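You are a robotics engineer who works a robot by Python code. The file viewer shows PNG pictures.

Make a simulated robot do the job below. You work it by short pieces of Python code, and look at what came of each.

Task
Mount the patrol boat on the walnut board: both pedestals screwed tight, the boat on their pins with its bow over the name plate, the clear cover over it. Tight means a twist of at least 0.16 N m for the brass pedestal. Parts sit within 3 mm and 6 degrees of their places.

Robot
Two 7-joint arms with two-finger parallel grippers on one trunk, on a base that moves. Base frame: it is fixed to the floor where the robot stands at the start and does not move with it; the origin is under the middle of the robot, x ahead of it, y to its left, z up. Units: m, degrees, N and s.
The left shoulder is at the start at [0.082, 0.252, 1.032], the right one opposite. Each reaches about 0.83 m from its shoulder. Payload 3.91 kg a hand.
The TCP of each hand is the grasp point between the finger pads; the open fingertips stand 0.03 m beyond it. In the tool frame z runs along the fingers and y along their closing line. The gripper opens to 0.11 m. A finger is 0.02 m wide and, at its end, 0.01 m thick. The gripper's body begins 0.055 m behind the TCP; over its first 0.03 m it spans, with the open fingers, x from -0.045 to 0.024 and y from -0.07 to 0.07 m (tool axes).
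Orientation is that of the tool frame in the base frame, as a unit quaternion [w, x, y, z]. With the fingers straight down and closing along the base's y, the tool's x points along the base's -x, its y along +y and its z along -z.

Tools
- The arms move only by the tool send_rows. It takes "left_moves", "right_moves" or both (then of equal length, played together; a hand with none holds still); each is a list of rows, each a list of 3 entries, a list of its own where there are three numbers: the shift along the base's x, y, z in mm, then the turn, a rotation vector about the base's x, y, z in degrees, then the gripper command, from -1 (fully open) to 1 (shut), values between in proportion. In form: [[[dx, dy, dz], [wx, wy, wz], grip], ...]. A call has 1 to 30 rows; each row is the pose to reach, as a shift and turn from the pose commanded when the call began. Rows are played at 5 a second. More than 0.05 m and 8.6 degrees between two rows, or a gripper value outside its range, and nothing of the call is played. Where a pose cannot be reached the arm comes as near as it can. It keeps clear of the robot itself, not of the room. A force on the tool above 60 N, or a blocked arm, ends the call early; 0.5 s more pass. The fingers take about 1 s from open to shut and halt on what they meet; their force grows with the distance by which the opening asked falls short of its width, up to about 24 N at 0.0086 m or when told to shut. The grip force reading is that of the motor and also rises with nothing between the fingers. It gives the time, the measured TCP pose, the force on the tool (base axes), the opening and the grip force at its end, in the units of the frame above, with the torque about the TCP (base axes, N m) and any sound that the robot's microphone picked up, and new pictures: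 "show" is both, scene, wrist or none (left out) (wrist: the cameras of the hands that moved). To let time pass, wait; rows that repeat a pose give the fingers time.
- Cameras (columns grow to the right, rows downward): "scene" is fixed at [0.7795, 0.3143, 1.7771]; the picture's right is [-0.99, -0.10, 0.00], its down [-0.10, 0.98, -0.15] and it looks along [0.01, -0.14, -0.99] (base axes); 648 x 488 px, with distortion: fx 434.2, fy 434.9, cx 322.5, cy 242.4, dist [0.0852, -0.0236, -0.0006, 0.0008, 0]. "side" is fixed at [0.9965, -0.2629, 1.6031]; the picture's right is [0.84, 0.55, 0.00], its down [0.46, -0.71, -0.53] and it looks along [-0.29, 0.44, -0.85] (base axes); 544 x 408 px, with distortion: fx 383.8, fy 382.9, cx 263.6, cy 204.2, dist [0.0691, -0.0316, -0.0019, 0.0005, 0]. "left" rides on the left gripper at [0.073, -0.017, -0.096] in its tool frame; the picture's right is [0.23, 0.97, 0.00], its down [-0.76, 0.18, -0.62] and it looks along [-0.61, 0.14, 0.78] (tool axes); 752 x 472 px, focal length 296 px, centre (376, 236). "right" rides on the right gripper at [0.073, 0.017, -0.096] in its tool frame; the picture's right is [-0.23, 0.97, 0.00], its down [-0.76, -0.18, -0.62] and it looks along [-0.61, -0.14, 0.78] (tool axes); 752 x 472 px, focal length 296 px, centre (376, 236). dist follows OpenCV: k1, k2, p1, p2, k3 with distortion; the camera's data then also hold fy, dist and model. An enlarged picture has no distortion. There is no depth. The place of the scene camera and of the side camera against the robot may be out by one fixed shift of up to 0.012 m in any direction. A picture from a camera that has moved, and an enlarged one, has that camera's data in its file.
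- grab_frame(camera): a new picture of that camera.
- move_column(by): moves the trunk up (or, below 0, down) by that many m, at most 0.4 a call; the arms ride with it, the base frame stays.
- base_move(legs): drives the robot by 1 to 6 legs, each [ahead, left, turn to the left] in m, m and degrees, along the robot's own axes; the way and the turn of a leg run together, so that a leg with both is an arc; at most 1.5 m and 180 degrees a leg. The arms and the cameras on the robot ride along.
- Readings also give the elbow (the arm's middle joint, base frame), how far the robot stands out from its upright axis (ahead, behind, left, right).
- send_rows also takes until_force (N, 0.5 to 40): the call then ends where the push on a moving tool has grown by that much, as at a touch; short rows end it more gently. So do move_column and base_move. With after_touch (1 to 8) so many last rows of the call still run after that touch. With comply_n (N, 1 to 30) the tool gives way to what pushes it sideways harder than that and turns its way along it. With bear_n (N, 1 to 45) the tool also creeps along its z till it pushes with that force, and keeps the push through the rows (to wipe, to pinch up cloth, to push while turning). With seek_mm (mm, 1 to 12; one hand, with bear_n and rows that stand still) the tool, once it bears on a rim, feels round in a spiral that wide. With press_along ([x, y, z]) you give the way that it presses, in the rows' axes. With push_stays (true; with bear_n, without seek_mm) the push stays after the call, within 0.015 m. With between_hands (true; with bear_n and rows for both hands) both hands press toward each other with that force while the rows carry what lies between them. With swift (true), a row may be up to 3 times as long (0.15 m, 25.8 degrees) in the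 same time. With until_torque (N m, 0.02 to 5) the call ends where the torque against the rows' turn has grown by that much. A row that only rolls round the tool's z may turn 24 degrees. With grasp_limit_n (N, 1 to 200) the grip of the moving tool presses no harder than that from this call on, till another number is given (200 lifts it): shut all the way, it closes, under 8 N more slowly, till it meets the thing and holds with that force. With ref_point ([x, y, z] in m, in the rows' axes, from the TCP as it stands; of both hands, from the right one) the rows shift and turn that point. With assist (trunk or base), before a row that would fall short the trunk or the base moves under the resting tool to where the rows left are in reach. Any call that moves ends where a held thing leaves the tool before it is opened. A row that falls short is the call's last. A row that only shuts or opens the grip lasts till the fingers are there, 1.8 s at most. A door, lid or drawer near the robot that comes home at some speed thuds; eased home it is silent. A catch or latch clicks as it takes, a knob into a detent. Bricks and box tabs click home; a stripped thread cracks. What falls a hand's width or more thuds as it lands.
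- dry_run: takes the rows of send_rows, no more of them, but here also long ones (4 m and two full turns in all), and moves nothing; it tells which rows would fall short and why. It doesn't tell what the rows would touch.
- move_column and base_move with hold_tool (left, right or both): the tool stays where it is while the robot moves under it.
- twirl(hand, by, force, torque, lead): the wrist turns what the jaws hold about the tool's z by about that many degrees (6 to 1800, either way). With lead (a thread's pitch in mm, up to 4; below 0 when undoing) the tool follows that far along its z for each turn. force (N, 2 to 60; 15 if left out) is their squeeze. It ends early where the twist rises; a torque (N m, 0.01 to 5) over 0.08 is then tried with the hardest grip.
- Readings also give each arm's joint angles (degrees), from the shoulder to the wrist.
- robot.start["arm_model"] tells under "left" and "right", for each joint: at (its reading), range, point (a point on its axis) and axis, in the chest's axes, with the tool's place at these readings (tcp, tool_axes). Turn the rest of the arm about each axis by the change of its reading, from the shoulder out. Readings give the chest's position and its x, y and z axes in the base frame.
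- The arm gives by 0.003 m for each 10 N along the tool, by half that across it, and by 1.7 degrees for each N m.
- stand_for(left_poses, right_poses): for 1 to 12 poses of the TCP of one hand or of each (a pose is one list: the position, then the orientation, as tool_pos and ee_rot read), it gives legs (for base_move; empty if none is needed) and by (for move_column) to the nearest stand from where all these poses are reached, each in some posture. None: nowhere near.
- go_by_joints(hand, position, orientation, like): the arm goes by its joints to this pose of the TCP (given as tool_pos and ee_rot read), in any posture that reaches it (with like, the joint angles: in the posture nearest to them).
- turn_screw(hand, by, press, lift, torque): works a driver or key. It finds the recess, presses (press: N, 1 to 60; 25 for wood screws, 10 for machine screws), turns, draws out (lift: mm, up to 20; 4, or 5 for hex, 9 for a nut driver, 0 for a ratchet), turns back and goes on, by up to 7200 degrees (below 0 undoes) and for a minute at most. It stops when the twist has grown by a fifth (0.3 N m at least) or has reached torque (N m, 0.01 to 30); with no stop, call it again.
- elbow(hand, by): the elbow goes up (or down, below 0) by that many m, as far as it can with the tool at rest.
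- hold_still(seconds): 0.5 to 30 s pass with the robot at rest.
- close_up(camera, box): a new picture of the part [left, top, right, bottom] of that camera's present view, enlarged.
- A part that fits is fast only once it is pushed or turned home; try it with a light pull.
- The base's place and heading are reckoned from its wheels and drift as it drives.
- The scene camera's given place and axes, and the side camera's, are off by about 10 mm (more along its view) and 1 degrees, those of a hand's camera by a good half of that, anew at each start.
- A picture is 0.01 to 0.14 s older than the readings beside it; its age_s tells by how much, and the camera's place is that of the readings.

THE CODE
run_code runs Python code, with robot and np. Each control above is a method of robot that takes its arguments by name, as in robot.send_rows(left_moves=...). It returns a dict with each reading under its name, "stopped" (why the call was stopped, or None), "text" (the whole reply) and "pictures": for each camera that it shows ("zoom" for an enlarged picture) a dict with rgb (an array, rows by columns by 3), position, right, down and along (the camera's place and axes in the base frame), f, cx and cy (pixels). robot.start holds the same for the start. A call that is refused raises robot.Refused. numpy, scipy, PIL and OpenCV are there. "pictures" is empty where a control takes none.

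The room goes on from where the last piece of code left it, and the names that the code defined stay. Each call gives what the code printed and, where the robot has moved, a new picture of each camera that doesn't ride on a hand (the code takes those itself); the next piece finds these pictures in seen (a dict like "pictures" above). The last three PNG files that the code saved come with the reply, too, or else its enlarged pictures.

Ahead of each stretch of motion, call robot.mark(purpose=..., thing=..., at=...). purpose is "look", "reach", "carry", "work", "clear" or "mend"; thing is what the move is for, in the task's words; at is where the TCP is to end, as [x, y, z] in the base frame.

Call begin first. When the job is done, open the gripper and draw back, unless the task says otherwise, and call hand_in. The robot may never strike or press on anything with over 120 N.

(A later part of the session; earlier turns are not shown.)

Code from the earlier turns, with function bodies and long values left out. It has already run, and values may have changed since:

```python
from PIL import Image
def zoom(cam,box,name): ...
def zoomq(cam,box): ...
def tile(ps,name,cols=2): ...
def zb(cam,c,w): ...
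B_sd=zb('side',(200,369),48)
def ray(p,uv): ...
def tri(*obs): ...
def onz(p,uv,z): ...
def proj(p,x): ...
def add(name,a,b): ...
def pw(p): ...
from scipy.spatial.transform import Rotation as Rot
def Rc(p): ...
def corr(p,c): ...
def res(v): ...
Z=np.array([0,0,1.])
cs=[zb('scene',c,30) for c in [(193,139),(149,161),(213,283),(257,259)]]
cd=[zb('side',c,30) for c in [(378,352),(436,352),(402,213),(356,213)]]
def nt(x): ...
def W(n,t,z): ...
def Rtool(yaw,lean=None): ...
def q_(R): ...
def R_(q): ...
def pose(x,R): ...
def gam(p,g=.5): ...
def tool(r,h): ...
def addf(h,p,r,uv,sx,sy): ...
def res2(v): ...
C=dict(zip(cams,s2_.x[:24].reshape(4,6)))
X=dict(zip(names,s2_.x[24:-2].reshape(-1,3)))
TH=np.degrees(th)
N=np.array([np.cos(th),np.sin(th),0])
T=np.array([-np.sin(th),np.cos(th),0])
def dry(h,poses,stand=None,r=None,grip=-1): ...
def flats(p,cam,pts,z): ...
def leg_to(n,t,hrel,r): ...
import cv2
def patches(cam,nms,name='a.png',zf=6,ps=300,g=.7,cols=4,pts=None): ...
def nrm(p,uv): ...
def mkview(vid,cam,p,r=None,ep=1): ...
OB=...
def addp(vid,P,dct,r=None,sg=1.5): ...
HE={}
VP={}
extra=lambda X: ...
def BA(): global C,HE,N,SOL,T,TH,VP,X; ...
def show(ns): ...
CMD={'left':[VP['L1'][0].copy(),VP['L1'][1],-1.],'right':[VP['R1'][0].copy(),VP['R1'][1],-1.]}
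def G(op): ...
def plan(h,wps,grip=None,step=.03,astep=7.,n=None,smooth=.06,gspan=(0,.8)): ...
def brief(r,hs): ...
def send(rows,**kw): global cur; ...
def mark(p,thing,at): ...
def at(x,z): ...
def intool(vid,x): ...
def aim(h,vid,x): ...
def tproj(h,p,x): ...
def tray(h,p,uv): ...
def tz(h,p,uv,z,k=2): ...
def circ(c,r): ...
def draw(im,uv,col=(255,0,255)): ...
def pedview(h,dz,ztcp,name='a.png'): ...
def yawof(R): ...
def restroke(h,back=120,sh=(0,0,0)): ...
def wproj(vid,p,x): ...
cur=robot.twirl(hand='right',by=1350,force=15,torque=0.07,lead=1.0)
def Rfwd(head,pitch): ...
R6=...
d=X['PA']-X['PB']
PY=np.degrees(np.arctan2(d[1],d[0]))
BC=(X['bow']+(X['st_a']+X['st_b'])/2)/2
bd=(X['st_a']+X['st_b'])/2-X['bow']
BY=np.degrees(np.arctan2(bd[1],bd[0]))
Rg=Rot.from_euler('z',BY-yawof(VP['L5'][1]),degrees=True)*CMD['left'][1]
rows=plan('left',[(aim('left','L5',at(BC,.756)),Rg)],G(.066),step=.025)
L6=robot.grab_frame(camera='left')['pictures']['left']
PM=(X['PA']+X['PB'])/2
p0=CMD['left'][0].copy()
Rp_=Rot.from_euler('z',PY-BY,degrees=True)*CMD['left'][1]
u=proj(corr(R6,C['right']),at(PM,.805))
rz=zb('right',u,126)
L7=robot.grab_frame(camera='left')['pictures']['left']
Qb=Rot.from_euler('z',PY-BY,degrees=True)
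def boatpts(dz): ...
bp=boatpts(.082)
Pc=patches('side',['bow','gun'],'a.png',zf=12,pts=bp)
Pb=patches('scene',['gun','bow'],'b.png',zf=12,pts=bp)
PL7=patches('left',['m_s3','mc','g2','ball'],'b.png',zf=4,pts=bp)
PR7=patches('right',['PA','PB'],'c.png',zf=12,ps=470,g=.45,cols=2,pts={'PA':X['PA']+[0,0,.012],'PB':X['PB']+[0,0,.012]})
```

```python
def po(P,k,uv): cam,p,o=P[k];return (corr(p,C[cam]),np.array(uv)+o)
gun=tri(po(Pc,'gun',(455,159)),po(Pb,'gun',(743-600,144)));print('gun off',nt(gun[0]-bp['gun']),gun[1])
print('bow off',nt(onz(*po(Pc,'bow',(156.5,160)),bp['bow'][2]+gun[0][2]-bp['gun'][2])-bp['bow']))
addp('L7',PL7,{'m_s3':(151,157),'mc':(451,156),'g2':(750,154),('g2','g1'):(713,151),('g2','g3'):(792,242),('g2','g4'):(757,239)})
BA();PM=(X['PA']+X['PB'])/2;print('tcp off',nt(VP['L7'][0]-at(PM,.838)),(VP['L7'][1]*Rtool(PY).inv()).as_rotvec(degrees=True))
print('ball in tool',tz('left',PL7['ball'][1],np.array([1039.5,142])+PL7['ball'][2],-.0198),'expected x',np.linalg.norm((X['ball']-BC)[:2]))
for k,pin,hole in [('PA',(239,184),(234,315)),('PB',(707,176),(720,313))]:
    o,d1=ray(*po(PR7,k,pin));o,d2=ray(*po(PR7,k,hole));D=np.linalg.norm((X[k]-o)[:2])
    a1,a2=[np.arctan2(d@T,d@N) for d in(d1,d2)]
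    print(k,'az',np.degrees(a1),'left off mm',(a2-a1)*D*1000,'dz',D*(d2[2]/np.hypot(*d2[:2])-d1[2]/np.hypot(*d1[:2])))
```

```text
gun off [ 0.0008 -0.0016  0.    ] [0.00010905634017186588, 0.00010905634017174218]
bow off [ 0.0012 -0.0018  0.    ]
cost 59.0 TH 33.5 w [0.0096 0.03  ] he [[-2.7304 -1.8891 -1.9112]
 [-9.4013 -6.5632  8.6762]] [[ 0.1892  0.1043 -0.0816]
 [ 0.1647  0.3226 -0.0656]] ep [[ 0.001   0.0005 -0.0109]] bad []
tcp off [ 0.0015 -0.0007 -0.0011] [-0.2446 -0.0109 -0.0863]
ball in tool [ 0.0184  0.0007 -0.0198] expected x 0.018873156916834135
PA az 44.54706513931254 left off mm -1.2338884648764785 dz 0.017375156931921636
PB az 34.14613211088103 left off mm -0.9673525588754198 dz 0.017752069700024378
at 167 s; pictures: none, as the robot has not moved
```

```python
p0=CMD['left'][0].copy();cr=W(-.0009,.0008,0)
send({'left':plan('left',[(p0+cr+[0,0,-.009],),(p0+cr+[0,0,-.028],)],step=.0025,smooth=0)},until_force=4)
u=proj(corr(R6,C['right']),at(PM,.79));rz=zb('right',u,126)
Image.fromarray(cv2.resize(gam(rz,.5),None,fx=2,fy=2)).save('a.png')
```

```text
t 170.6 stopped stopped in row 14 (left hand): the force on the tool changed by as much as was asked; the commanded pose now lies on the row's line, as far along as the tool got {"left joints allow a turn about the tool's z of": [180.0, -170.0], 'stopped in row 14 (left hand)': "the force on the tool changed by as much as was asked; the commanded pose now lies on the row's line, as far along as the tool got"}
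left nt [ 0.5824 -0.3908  0.8117] cmd [ 0.5824 -0.3908  0.8117] rot [-0.1  0.2 90.2] F [-0.2  0.2  0.3] M [0.075 0.022 0.02 ] op 0.0453 13.9 q [112.4, 13.7, -82.0, 97.9, -100.3, 96.5, 8.1]
at 171 s; pictures: scene, side, a.png
```

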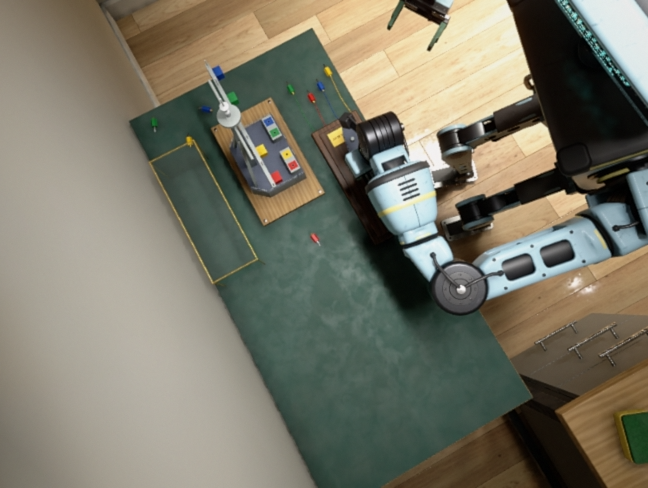

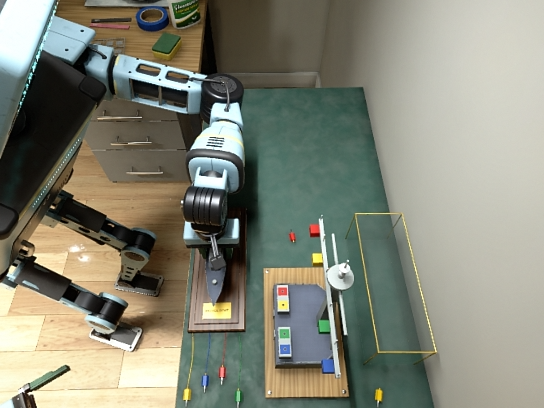

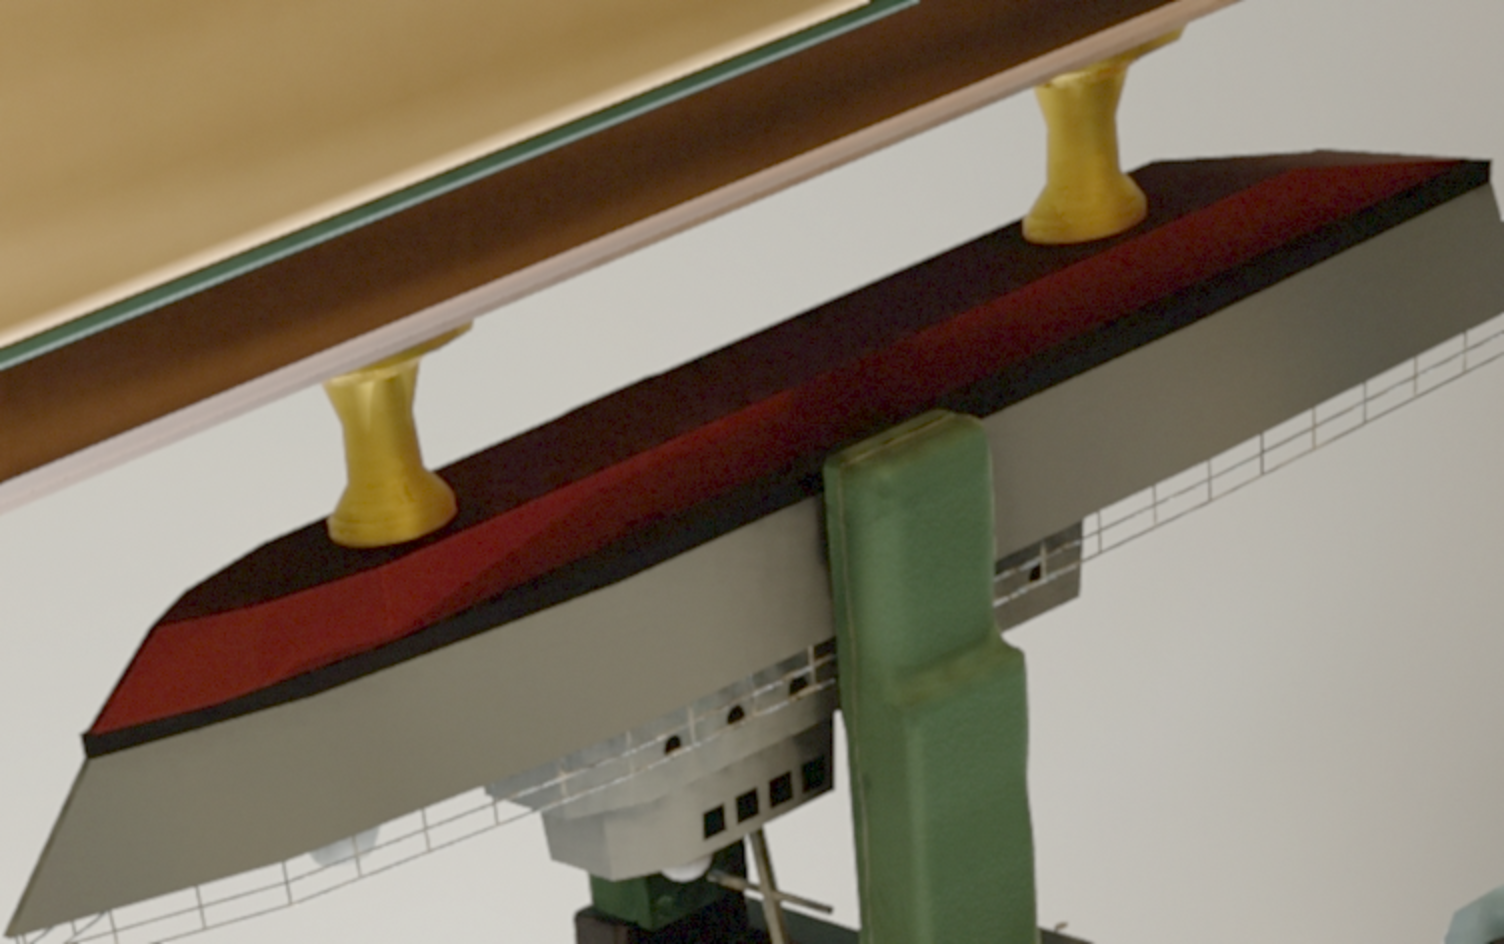

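```python
p0=CMD['left'][0].copy();xl=W(.66,-.14,.93)
mark('clear','patrol boat',xl)
CMD['left'][2]=G(.07)
rows=[[[0,0,0],[0,0,0],G(.07)]]+plan('left',[(p0+[0,0,.10],),(at(p0,.93)+W(.01,.04,0),Rtool(TH+90)),(xl,)],-1,step=.035,smooth=.03,gspan=(0,.5))
print(np.round([nt(np.array(r[0])) for r in rows[:8]],1))
send({'left':rows})
bp=boatpts(.0565)
Pc=patches('side',['bow','gun','mast','st_b'],'a.png',zf=12,pts=bp);Pb=patches('scene',['bow','gun','mast','st_b'],'b.png',zf=12,pts=bp)
tile([np.array(Image.open('a.png')),np.array(Image.open('b.png'))],'a.png',1)
u=proj(corr(R6,C['right']),at(PM,.80));rz=zb('right',u,170)
tile([gam(rz,.6)[::-1,::-1],gam(zb('side',(335,80),80)),gam(zb('scene',(130,65),130)),gam(zb('scene',(270,400),130))],'b.png')
def nz_line(p,cam,uv):
    o,d=ray(corr(p,C[cam]),uv);return np.array([o@N,o[2]]),np.array([d@N,d[2]])
(o1,d1),(o2,d2)=nz_line(cs[2],'scene',(110,565-488)),nz_line(cd[1],'side',(840-544,275))
k=np.linalg.solve(np.c_[d1,-d2],o2-o1);print('shadow n,z',o1+k[0]*d1);show(['c1','c2','c3','c4'])
```

```text
[[  0.    0.    0. ]
 [ -0.   -0.   12.9]
 [ -0.   -0.   38.6]
 [  0.    0.   70.7]
 [  1.3   5.3  99.3]
 [  7.9  31.1 113.8]
 [ 16.7  61.  118.3]
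 [ 26.6  91.6 118.3]]
t 174.1 stopped None {"left joints allow a turn about the tool's z of": [150.0, -190.0]}
left nt [ 0.6609 -0.1393  0.9306] cmd [ 0.66 -0.14  0.93] rot [-0.3  0.  90. ] F [ 0.2 -0.1  0.1] M [-0.039 -0.022 -0.01 ] op 0.1103 0.0 q [124.5, 53.8, -75.8, 111.4, -84.1, 103.3, -16.5]
shadow n,z [1.0375 0.7776]
c1 [ 0.903  -0.6227  0.843 ]
c2 [ 1.0086 -0.6223  0.843 ]
c3 [ 1.0096 -0.3221  0.843 ]
c4 [ 0.9037 -0.3219  0.843 ]
at 174 s; pictures: scene, side, a.png, b.png
```

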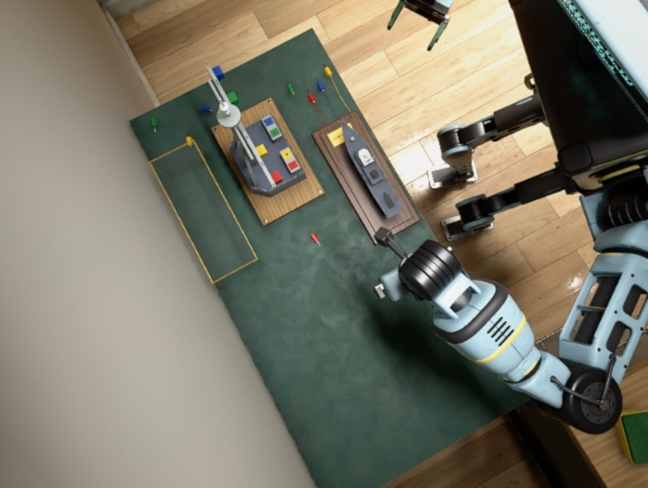

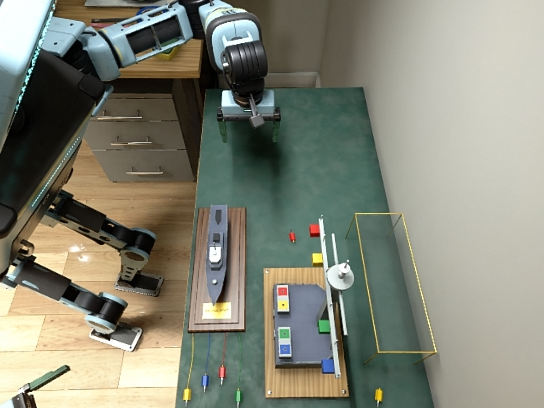

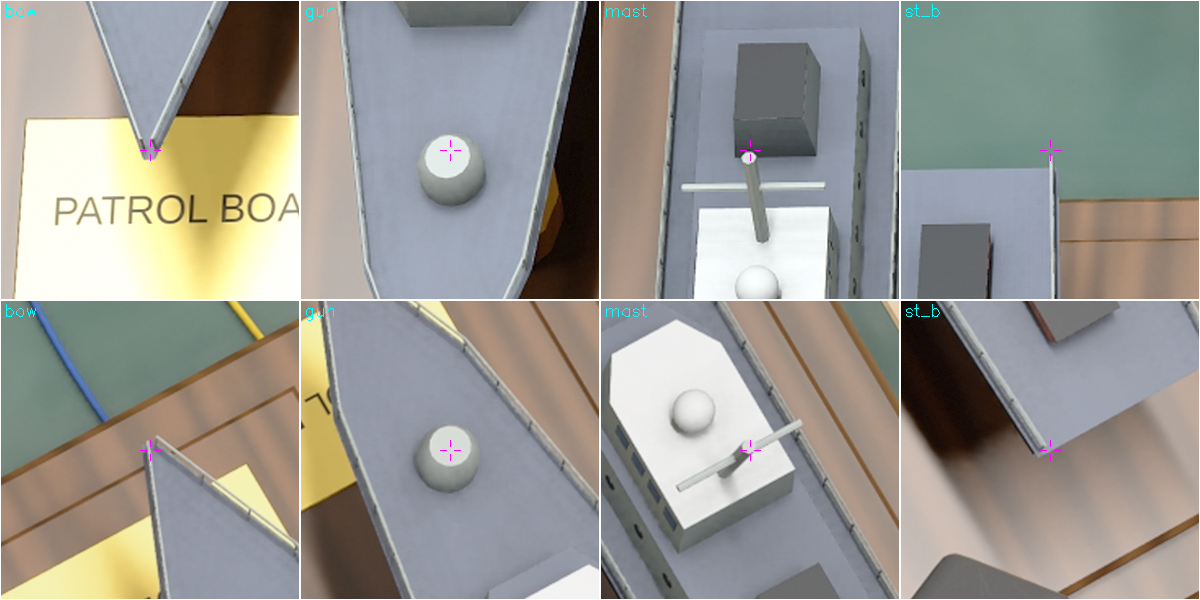

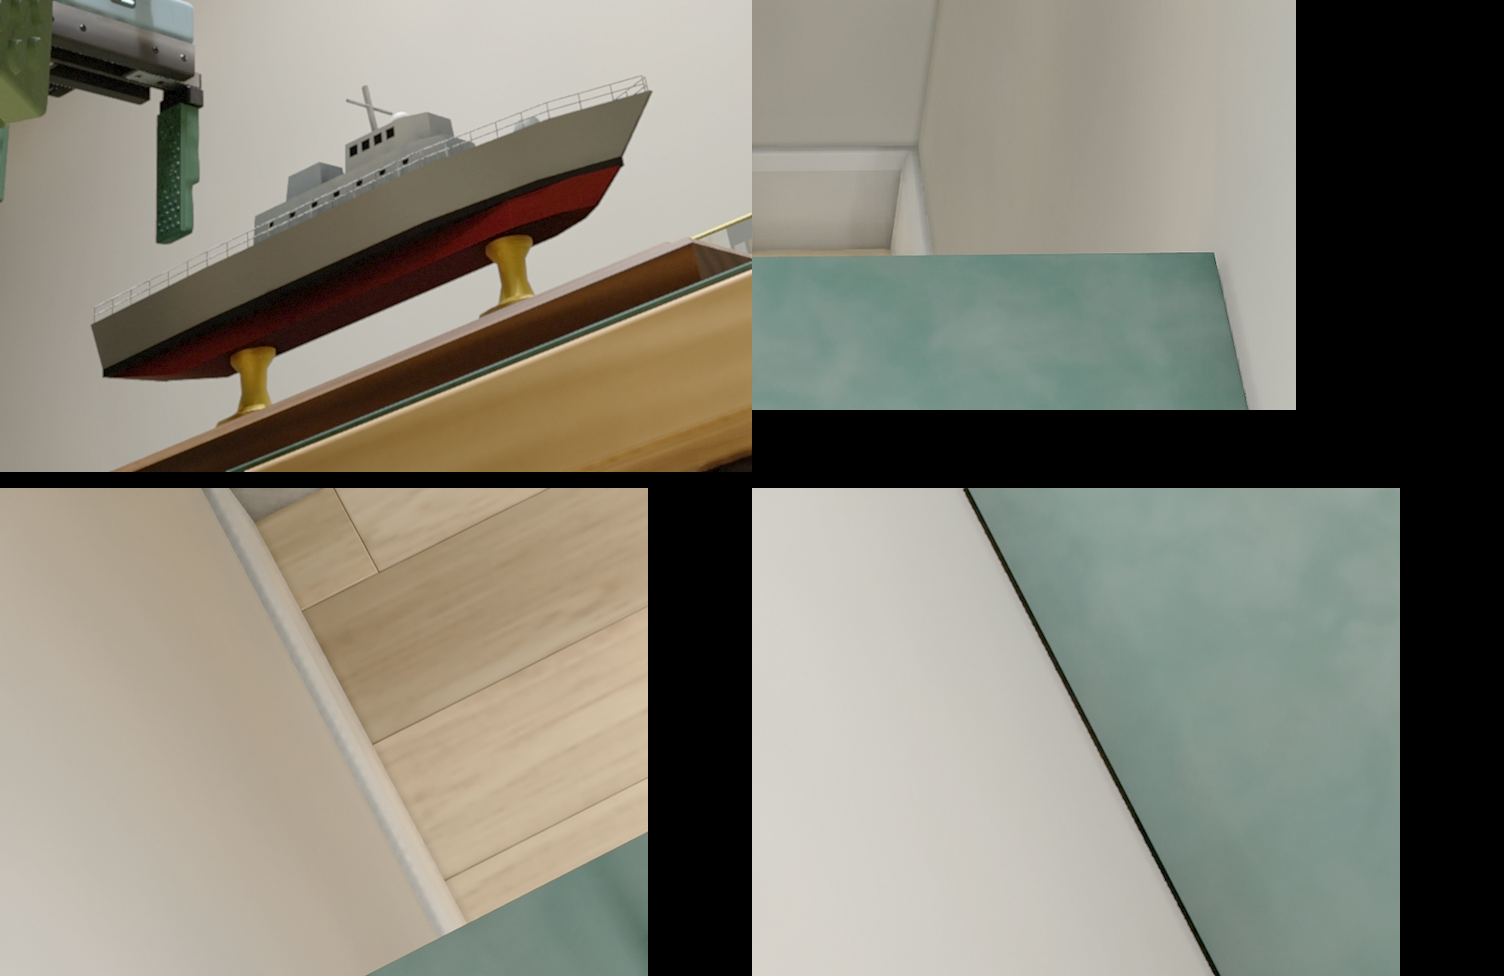

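```python
for k,a,b in [('gun',(447.5,156),(450.5,445-300)),('mast',(749,158),(748,447-300))]:
    x=tri(po(Pc,k,a),po(Pb,k,b))[0];print(k,nt(x-bp[k]));X[k+'F']=x
    addp('side',Pc,{(k,k+'F'):a},sg=1.);addp('scene',Pb,{(k,k+'F'):b},sg=1.)
X['ballF']=bp['ball'];addp('scene',Pb,{('mast','ballF'):(693,411-300)});addp('side',Pc,{('mast','ballF'):(757.5,288)})
Rb=Rtool(TH+90)
LC=[(W(.82,-.25,.93),Rb),(W(.945,-.33,.91),Rb),(W(.956,-.472,.885),Rb),(W(.956,-.472,.82),Rb),(W(.945,-.472,.87),Rb),(W(.93,-.2,.90),Rb),(W(.72,-.2,.985),Rb),(W(.67,-.3,.985),Rb),(W(.584,-.392,.985),Rb),(W(.584,-.392,.835),Rb)]
for st in [(0.28,-0.38,-15),(0.27,-0.36,-15),(0.26,-0.38,-15),(0.28,-0.34,-15),(0.26,-0.35,-15),(0.25,-0.42,-15)]:
    print(st,dry('left',LC,st,cur)['text'])
print(dry('left',[(W(.65,-.15,.985),Rb),(W(.584,-.39,.985),Rb),(W(.584,-.39,.835),Rb)],None,cur)['text'])
print(cur['text'])
```

```text
gun [-0.0006 -0.001  -0.0006]
mast [-0.0002 -0.001  -0.0011]
(0.28, -0.38, -15) every row is in reach
(0.27, -0.36, -15) every row is in reach
(0.26, -0.38, -15) every row is in reach
(0.28, -0.34, -15) every row is in reach
(0.26, -0.35, -15) left hand would fall short: row 3, 4 (row 3: the arm is stretched; short by 0.01 m and 0.0 degrees; another posture of the arm reaches the last pose; with assist the robot looks for a place from which the rows are in reach)
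(0.25, -0.42, -15) every row is in reach
every row is in reach
time: 174.1
left_tool_pos: [0.628, 0.2486, 0.9306]
left_ee_rot: [0.001, 0.881, -0.473, 0.002]
left_ft_force: [0.2, 0.0, 0.1]
left_torque: [-0.02, -0.04, -0.01]
left_opening: 0.1103
left_gripper_force: 0.0
left_joint angles: [124.5, 53.8, -75.8, 111.4, -84.1, 103.3, -16.5]
left_elbow: [0.378, 0.4192, 1.0454]
right_tool_pos: [0.6011, -0.4181, 0.7011]
right_ee_rot: [0.597, -0.384, 0.592, 0.38]
right_ft_force: [-0.8, -0.1, -0.4]
right_torque: [0.03, 0.01, -0.04]
right_opening: 0.1083
right_gripper_force: 0.1
right_joint angles: [95.7, 86.9, -147.8, 110.1, 48.6, 72.5, -13.6]
right_elbow: [0.5337, -0.6779, 0.9957]
left joints allow a turn about the tool's z of: [150.0, -190.0]
trunk travel left (down, up): [-0.294, 0.221]
robot x, y, heading: [0.2516, -0.1561, 18.5]
stands out: [0.554, 0.316, 0.576, 0.648]
chest position: [0.3149, -0.1363, 1.0461]
chest axes: [[0.7882, 0.2626, -0.5566], [-0.316, 0.9487, 0.0], [0.5281, 0.1759, 0.8308]]
at 174 s; pictures: scene, side
```

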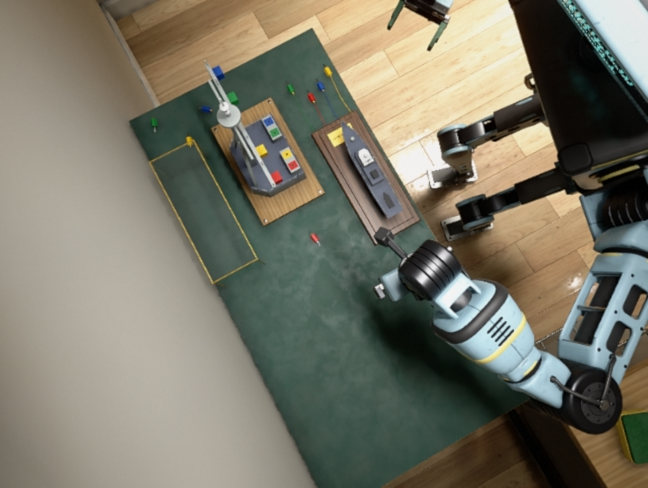

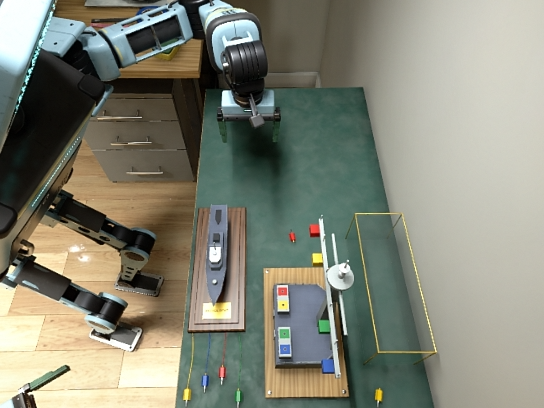

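```python
show(['m_end2','m_disc']);print('edge',nt(onz(corr(B_sd,C['side']),(48,0),.7168)),nt(onz(corr(B_sd,C['side']),(11,409),.7168)))
def Rlean(a): return Rot.from_rotvec(-np.radians(a)*N)*Rtool(TH+90)
print(nt(Rlean(28).apply([0,0,1])))
Rb=Rlean(28)
LC=[(W(.80,-.18,.93),Rtool(TH+90)),(W(.94,-.30,.91),Rb),(W(.956,-.467,.885),Rb),(W(.956,-.467,.833),Rb),(W(.945,-.467,.875),Rb),(W(.93,-.19,.90),Rb),(W(.72,-.19,.995),Rb),(W(.66,-.3,.995),Rb),(W(.584,-.387,.995),Rb),(W(.584,-.387,.845),Rb)]
for st in [(0.265,-0.31,-15),(0.265,-0.29,-15),(0.265,-0.27,-15),(0.265,-0.25,-15),(0.25,-0.30,-15),(0.25,-0.32,-15),(0.24,-0.30,-15),(0.28,-0.30,-15)]:
    print(st,dry('left',LC,st,cur)['text'][:140])
```

```text
m_end2 [ 0.8002 -0.4087  0.9719]
m_disc [ 0.8123 -0.5454  1.0256]
edge [ 0.5063 -0.5902  0.7168] [ 0.5068 -0.6622  0.7168]
[ 0.     -0.4695 -0.8829]
(0.265, -0.31, -15) every row is in reach
(0.265, -0.29, -15) every row is in reach
(0.265, -0.27, -15) every row is in reach
(0.265, -0.25, -15) left hand would fall short: row 3, 4 (row 3: the arm is stretched; short by 0.008 m and 0.0 degrees; another posture of the arm reaches the 
(0.25, -0.3, -15) every row is in reach
(0.25, -0.32, -15) every row is in reach
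(0.24, -0.3, -15) every row is in reach
(0.28, -0.3, -15) every row is in reach
at 174 s; pictures: scene, side
```

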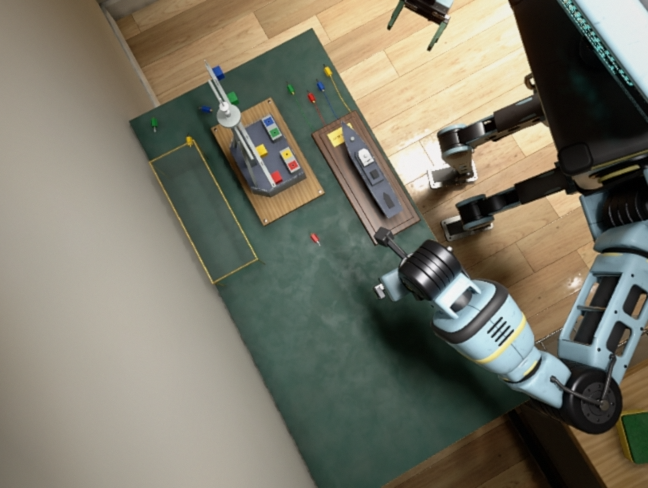

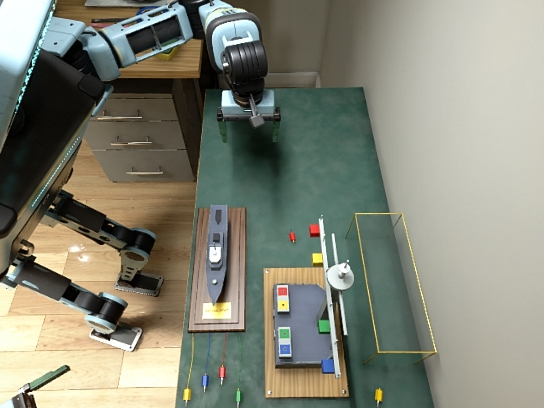

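```python
mark('reach','clear cover',W(.956,-.467,.833))
b0=np.array(cur['robot x, y, heading'])
cur=robot.base_move(legs=[[.143,0,0]]);print(cur['stopped'],cur['robot x, y, heading'],nt(np.r_[cur['robot x, y, heading'][:2],0]))
EP=2
for h in CMD: CMD[h][0],CMD[h][1]=tool(cur,h)
brief(cur,CMD)
if not cur['stopped']:
    send({'left':plan('left',[(W(.935,-.30,.92),Rlean(28))],step=.025,astep=5)})
    print(nt(np.array(cur['left_elbow'])))
    PL8=patches('left',['c3','c4','c3b','c4b','g2','m_s3','mc','sr'],'a.png',zf=3)
    L8=robot.grab_frame(camera='left')['pictures']['left'];tile([gam(L8,.7)],'b.png',1)
```

```text
None [0.3906, -0.1094, 18.3] [ 0.2653 -0.3068  0.    ]
t 175.7 stopped None {}
left nt [ 0.7981 -0.1773  0.9306] cmd [ 0.7981 -0.1773  0.9306] rot [-0.3  0.  90. ] F [ 0.3  0.1 -0.2] M [ 0.011 -0.019  0.01 ] op 0.1103 0.1 q [124.6, 53.7, -75.8, 111.4, -84.1, 103.4, -16.3]
right nt [ 0.4071 -0.7196  0.7009] cmd [ 0.4071 -0.7196  0.7009] rot [ 68.9 -59.7  25.4] F [-0.4 -0.   0. ] M [-0.03  -0.028  0.   ] op 0.1083 0.0 q [95.7, 86.9, -147.8, 110.1, 48.6, 72.5, -13.6]
t 178.2 stopped None {"left joints allow a turn about the tool's z of": [130.0, -210.0]}
left nt [ 0.9354 -0.3003  0.9196] cmd [ 0.935 -0.3    0.92 ] rot [-30.2   6.2  88.3] F [ 1.2 -0.3 -0.2] M [ 0.019 -0.025  0.   ] op 0.1103 0.1 q [117.0, 35.3, -68.4, 74.5, -83.5, 83.1, -36.6]
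[0.7281 0.003  1.0102]
at 178 s; pictures: scene, side, a.png, b.png
```

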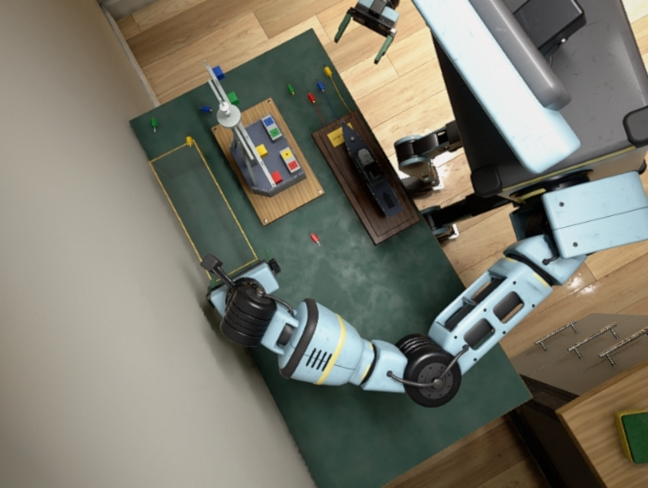

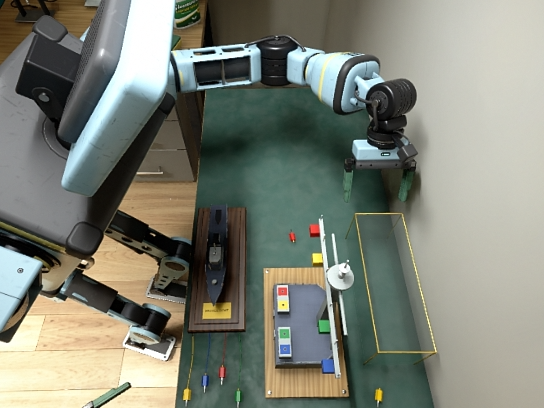

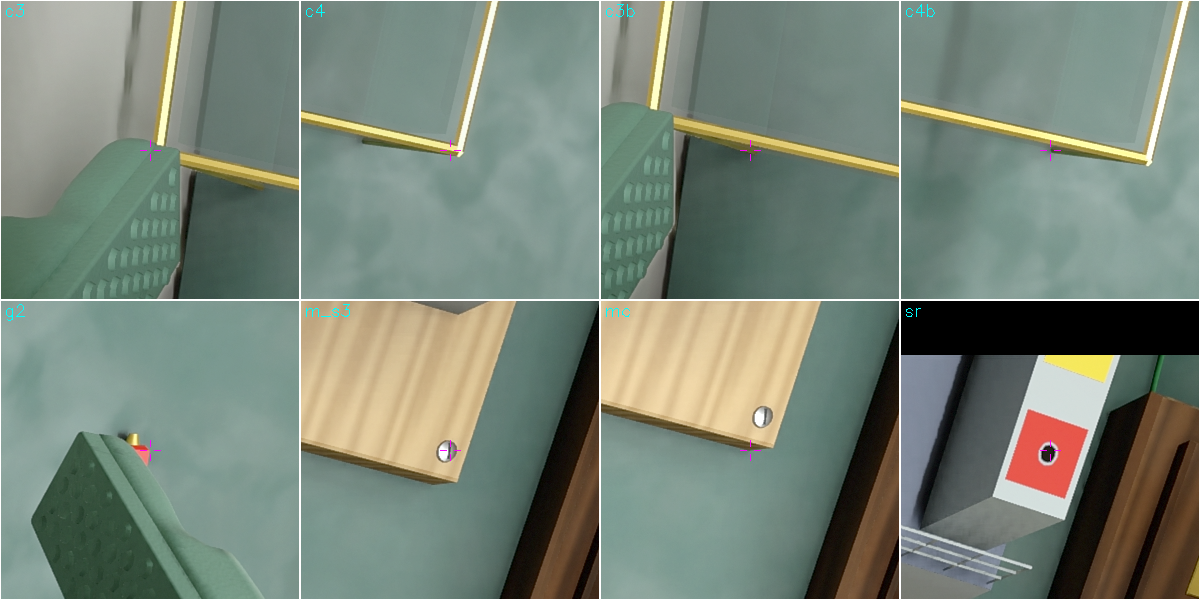

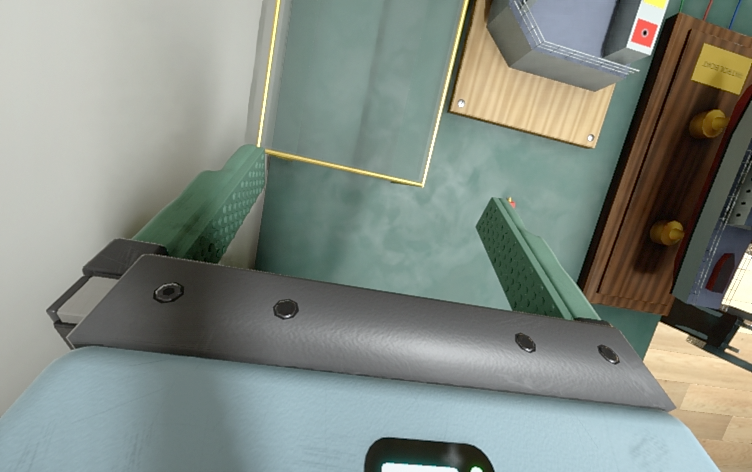

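```python
OB[:]=[o for o in OB if o[0] not in('c1','c2','c3','c4')]
for n,p,uv in zip(['c1','c2','c3','c4'],cs,[(328,262),(977-648,264),(319,735-488),(976-648,732-488)]): OB.append((n,'scene',nrm(p,uv),2/p['f']))
for n,p,uv in zip(['c1','c2','c3','c4'],cd,[(277,208),(818-544,208),(274,621-410),(804-544,628-410)]): OB.append((n,'side',nrm(p,uv),2/p['f']))
addp('L8',PL8,{'c4':(458,152),'c3':(160,153),'c4b':(1054,152),'c3b':(756,151),'m_s3':(449,451),'sr':(1048,453)})
BA();show(['c1','c2','c3','c4','PA','PB','m_end2']);print(nt(VP['L8'][0]),nt(CMD['left'][0]),nt((VP['L8'][1]*Rlean(28).inv()).as_rotvec(degrees=True)))
print([np.linalg.norm(X[a]-X[b]) for a,b in [('c1','c2'),('c3','c4'),('c1','c4'),('c2','c3')]])
def goldpts(p):
    im=p['rgb'].astype(float);return (im[...,0]+im[...,1])/2-im[...,2]
def wray(vid,p,uv): return VP[vid][2],VP[vid][3].apply(np.r_[nrm(p,uv),1])
def wz(vid,p,uv,z):
    o,d=wray(vid,p,uv);return o+d*(z-o[2])/d[2]
m=goldpts(L8)
for u0,k,vs in [(277.5,-.125,(5,45,90,135)),(467,-.235,(5,60,120,170))]:
    for v in vs:
        c=int(u0+k*v);us=np.arange(c-4,c+6);w=np.clip(m[v,us]-25,0,None);print(v,nt(wz('L8',L8,((us*w).sum()/w.sum(),v),X['c3'][2])))
tile([gam(zb('side',(385,130),140),.8),gam(zb('scene',(245,300),150),.8)],'a.png')
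```

```text
cost 60.1 TH 33.49 w [0.0096 0.03  ] he [[-2.7812 -1.9241 -1.9269]
 [-9.4519 -6.5467  8.6786]] [[ 0.2082  0.1166 -0.0652]
 [ 0.186   0.3128 -0.0686]] ep [[-0.     -0.0004 -0.0112]
 [-0.0011 -0.001  -0.0002]] bad []
c1 [ 0.9017 -0.6227  0.8435]
c2 [ 1.0077 -0.6227  0.8435]
c3 [ 1.0079 -0.3222  0.8435]
c4 [ 0.9017 -0.3219  0.8435]
PA [ 0.582  -0.3322  0.7802]
PB [ 0.5825 -0.4524  0.7808]
m_end2 [ 0.799  -0.4087  0.9716]
[ 0.9354 -0.2997  0.9193] [ 0.9351 -0.2998  0.92  ] [0.2395 0.1292 0.2606]
[np.float64(0.10605365321692904), np.float64(0.1061450367067472), np.float64(0.300791034494494), np.float64(0.3005351784645477)]
5 [ 1.0086 -0.4028  0.8435]
45 [ 1.0085 -0.3817  0.8435]
90 [ 1.0085 -0.3568  0.8435]
135 [ 1.0087 -0.3306  0.8435]
5 [ 0.9019 -0.4319  0.8435]
60 [ 0.902  -0.4006  0.8435]
120 [ 0.9024 -0.3643  0.8435]
170 [ 0.9025 -0.3322  0.8435]
at 178 s; pictures: a.png
```

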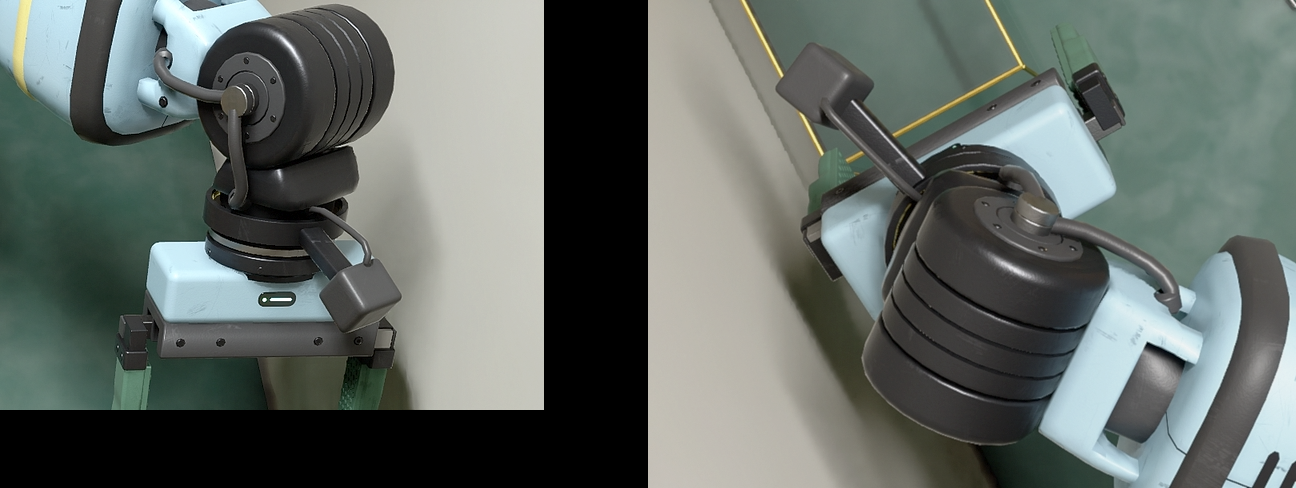

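```python
CC=W(.9551,-.4724,0);ZT=X['c3'][2]
Rg=Rot.from_euler('z',-.35,degrees=True)*Rlean(28)
send({'left':plan('left',[(aim('left','L8',CC+W(-.002,.03,ZT+.05)),Rg),(aim('left','L8',CC+W(0,.005,ZT+.038)),)],step=.022)})
print(nt(np.array(cur['left_elbow'])))
def edges(name='a.png'):
    # the two long top edges of the cover in the tool frame, from the left camera
    full=robot.grab_frame(camera='left')['pictures']['left'];tp,tR=tool(cur,'left');up=tR.inv().apply(Z);ims=[gam(full,.7)];planes=[]
    for sg in(-1,1):
        fw=tR.inv().apply(-T);pts=[]
        a=-up*edges.h+np.array([0,sg*.053,0]);c=tproj('left',full,a+fw*.055);p=zb('left',(c[0],max(c[1],80)),250);m=goldpts(p);im=gam(p,.7).copy()
        for s_ in np.linspace(.03,.10,30):
            u,v=tproj('left',p,a+fw*s_);v=int(v)
            if not 2<v<469: continue
            us=np.arange(max(0,int(u)-45),min(751,int(u)+45));row=m[v-1:v+2,us].mean(0);w=(row>max(35,.45*row.max())).astype(float)
            if w.sum()<3: continue
            uu=us[w>0];uc=(uu.min()+uu.max())/2;pts.append((uc,v));cv2.circle(im,(int(uc),v),2,(255,0,255),-1)
        D=np.array([tray('left',p,q)[1] for q in pts]);planes.append(np.linalg.svd(D)[2][-1]);ims.append(im)
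    tile(ims,name);o=HE['left'][0]
    def yat(pl,h,s_): b=-up*h+fw*s_;return b[1]+((o-b)@pl)/pl[1]
    from scipy.optimize import brentq
    h=brentq(lambda h:yat(planes[1],h,.05)-yat(planes[0],h,.05)-.1062,-.05,.1)
    print('TCP above top',h,[(s_,round(yat(planes[0],h,s_),4),round(yat(planes[1],h,s_),4)) for s_ in(0,.05,.1)],'up',up)
    return h,(yat(planes[0],h,.01)+yat(planes[1],h,.01))/2
edges.h=.038;hh,yy=edges()
```

```text
t 180.6 stopped None {"left joints allow a turn about the tool's z of": [130.0, -210.0]}
left nt [ 0.9545 -0.4671  0.882 ] cmd [ 0.9547 -0.4675  0.8822] rot [-30.3   6.2  87.9] F [-0.7  0.1 -0.5] M [ 0.011 -0.019 -0.02 ] op 0.1103 0.0 q [119.1, 5.0, -71.6, 39.9, -88.1, 77.1, -43.0]
[ 0.7287 -0.17    1.0187]
TCP above top 0.03774938452833213 [(0, np.float64(-0.0526), np.float64(0.0534)), (0.05, np.float64(-0.0528), np.float64(0.0534)), (0.1, np.float64(-0.0529), np.float64(0.0534))] up [ 0.4673 -0.0008 -0.8841]
at 181 s; pictures: scene, side, a.png
```

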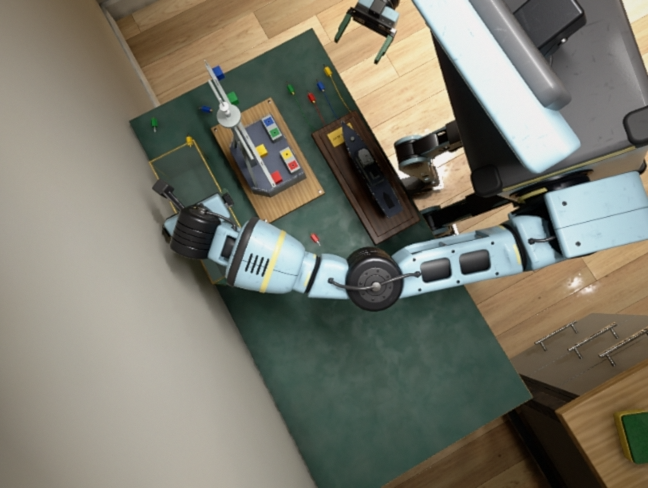

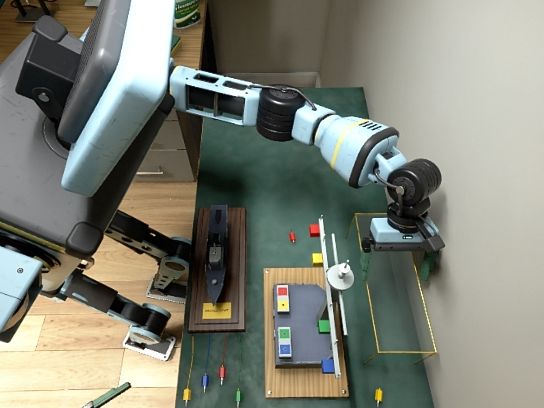

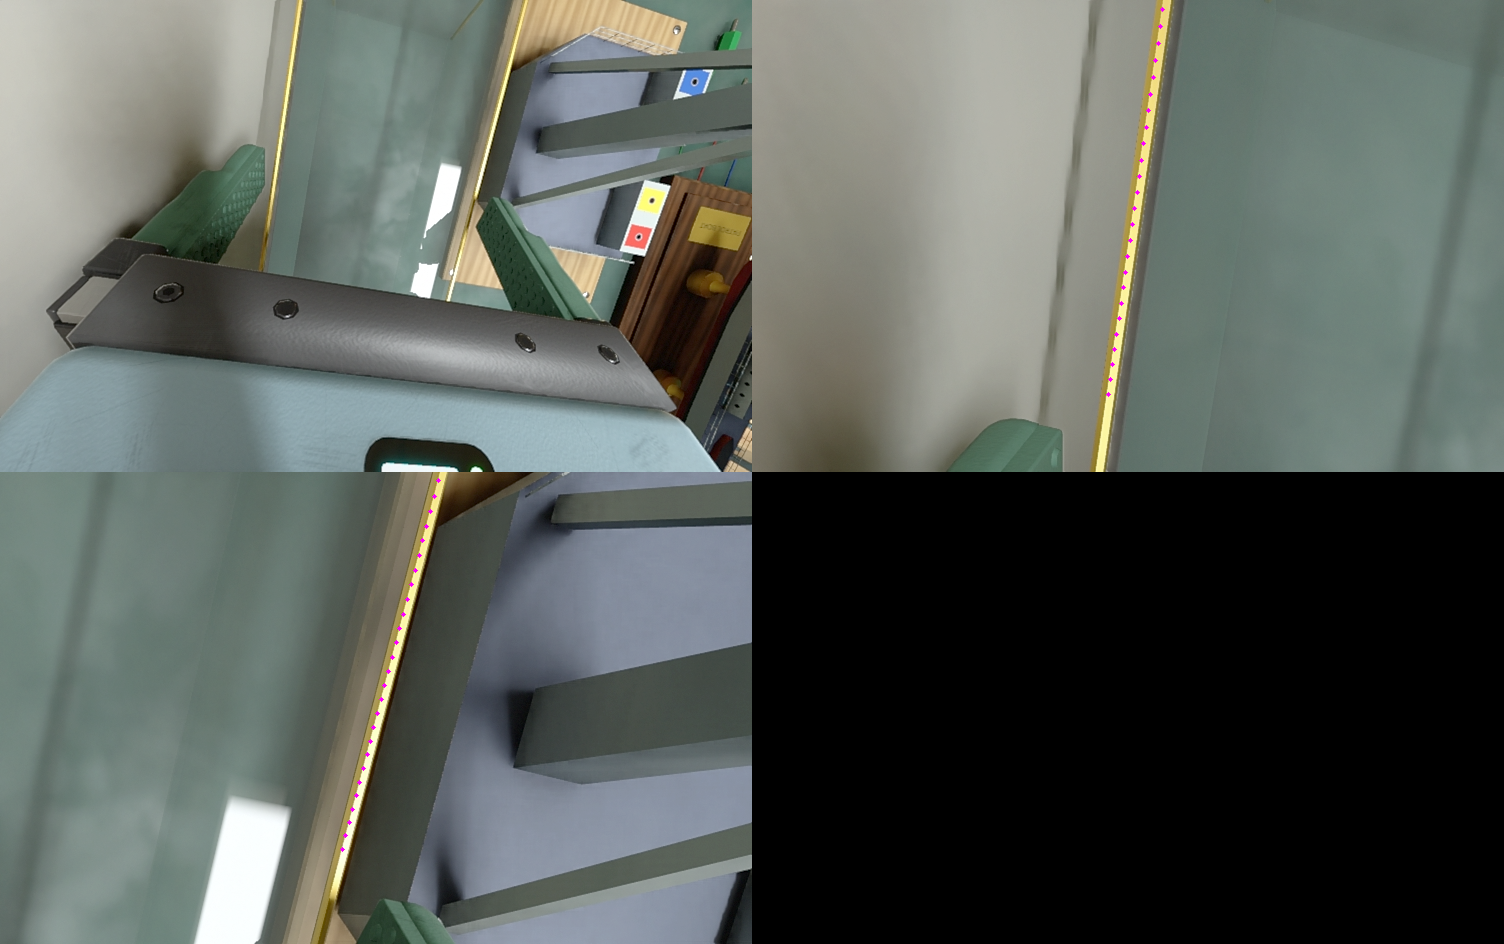

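```python
p0=CMD['left'][0].copy();cr=CMD['left'][1].apply([0,yy,0])
send({'left':plan('left',[(p0+cr+[0,0,-.004],),(p0+cr+[0,0,-(hh+.009)],)],step=.005,smooth=0)},until_force=4)
if not cur['stopped']:
    send({'left':[[[0,0,0],[0,0,0],1]]},grasp_limit_n=200)
    edges.h=-.009
hh2,yy2=edges()
Pc=patches('side',['c1','c2','c1b','c4'],'b.png',zf=12);Pb=patches('scene',['c1','c2','c1b'],'c.png',zf=12)
tile([np.array(Image.open('b.png')),np.array(Image.open('c.png'))],'b.png',1)
PL9=patches('left',['c1b','m_s2','sb','sr'],'c.png',zf=4)
```

```text
t 183.4 stopped None {"left joints allow a turn about the tool's z of": [120.0, -210.0]}
left nt [ 0.9544 -0.4679  0.8351] cmd [ 0.9544 -0.4675  0.8355] rot [-30.3   6.2  87.9] F [ 0.7 -0.7 -0.6] M [-0.     0.036  0.02 ] op 0.1103 0.1 q [115.0, 5.0, -72.6, 39.6, -89.1, 73.2, -44.6]
t 184.4 stopped None {'left_mean force': [0.23, 0.01, 0.0], 'right_mean force': [0.07, 0.06, -0.05], "left joints allow a turn about the tool's z of": [120.0, -210.0]}
left nt [ 0.9546 -0.4677  0.8351] cmd [ 0.9544 -0.4675  0.8355] rot [-30.3   6.2  87.9] F [0.8 0.3 0.4] M [ 0.191  0.162 -0.14 ] op 0.1061 24.4 q [115.0, 5.0, -72.6, 39.7, -89.2, 73.2, -44.6]
TCP above top -0.009593783411177233 [(0, np.float64(-0.0527), np.float64(0.0532)), (0.05, np.float64(-0.053), np.float64(0.0532)), (0.1, np.float64(-0.0532), np.float64(0.0533))] up [ 0.4673 -0.0008 -0.8841]
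at 184 s; pictures: scene, side, a.png, b.png, c.png
```

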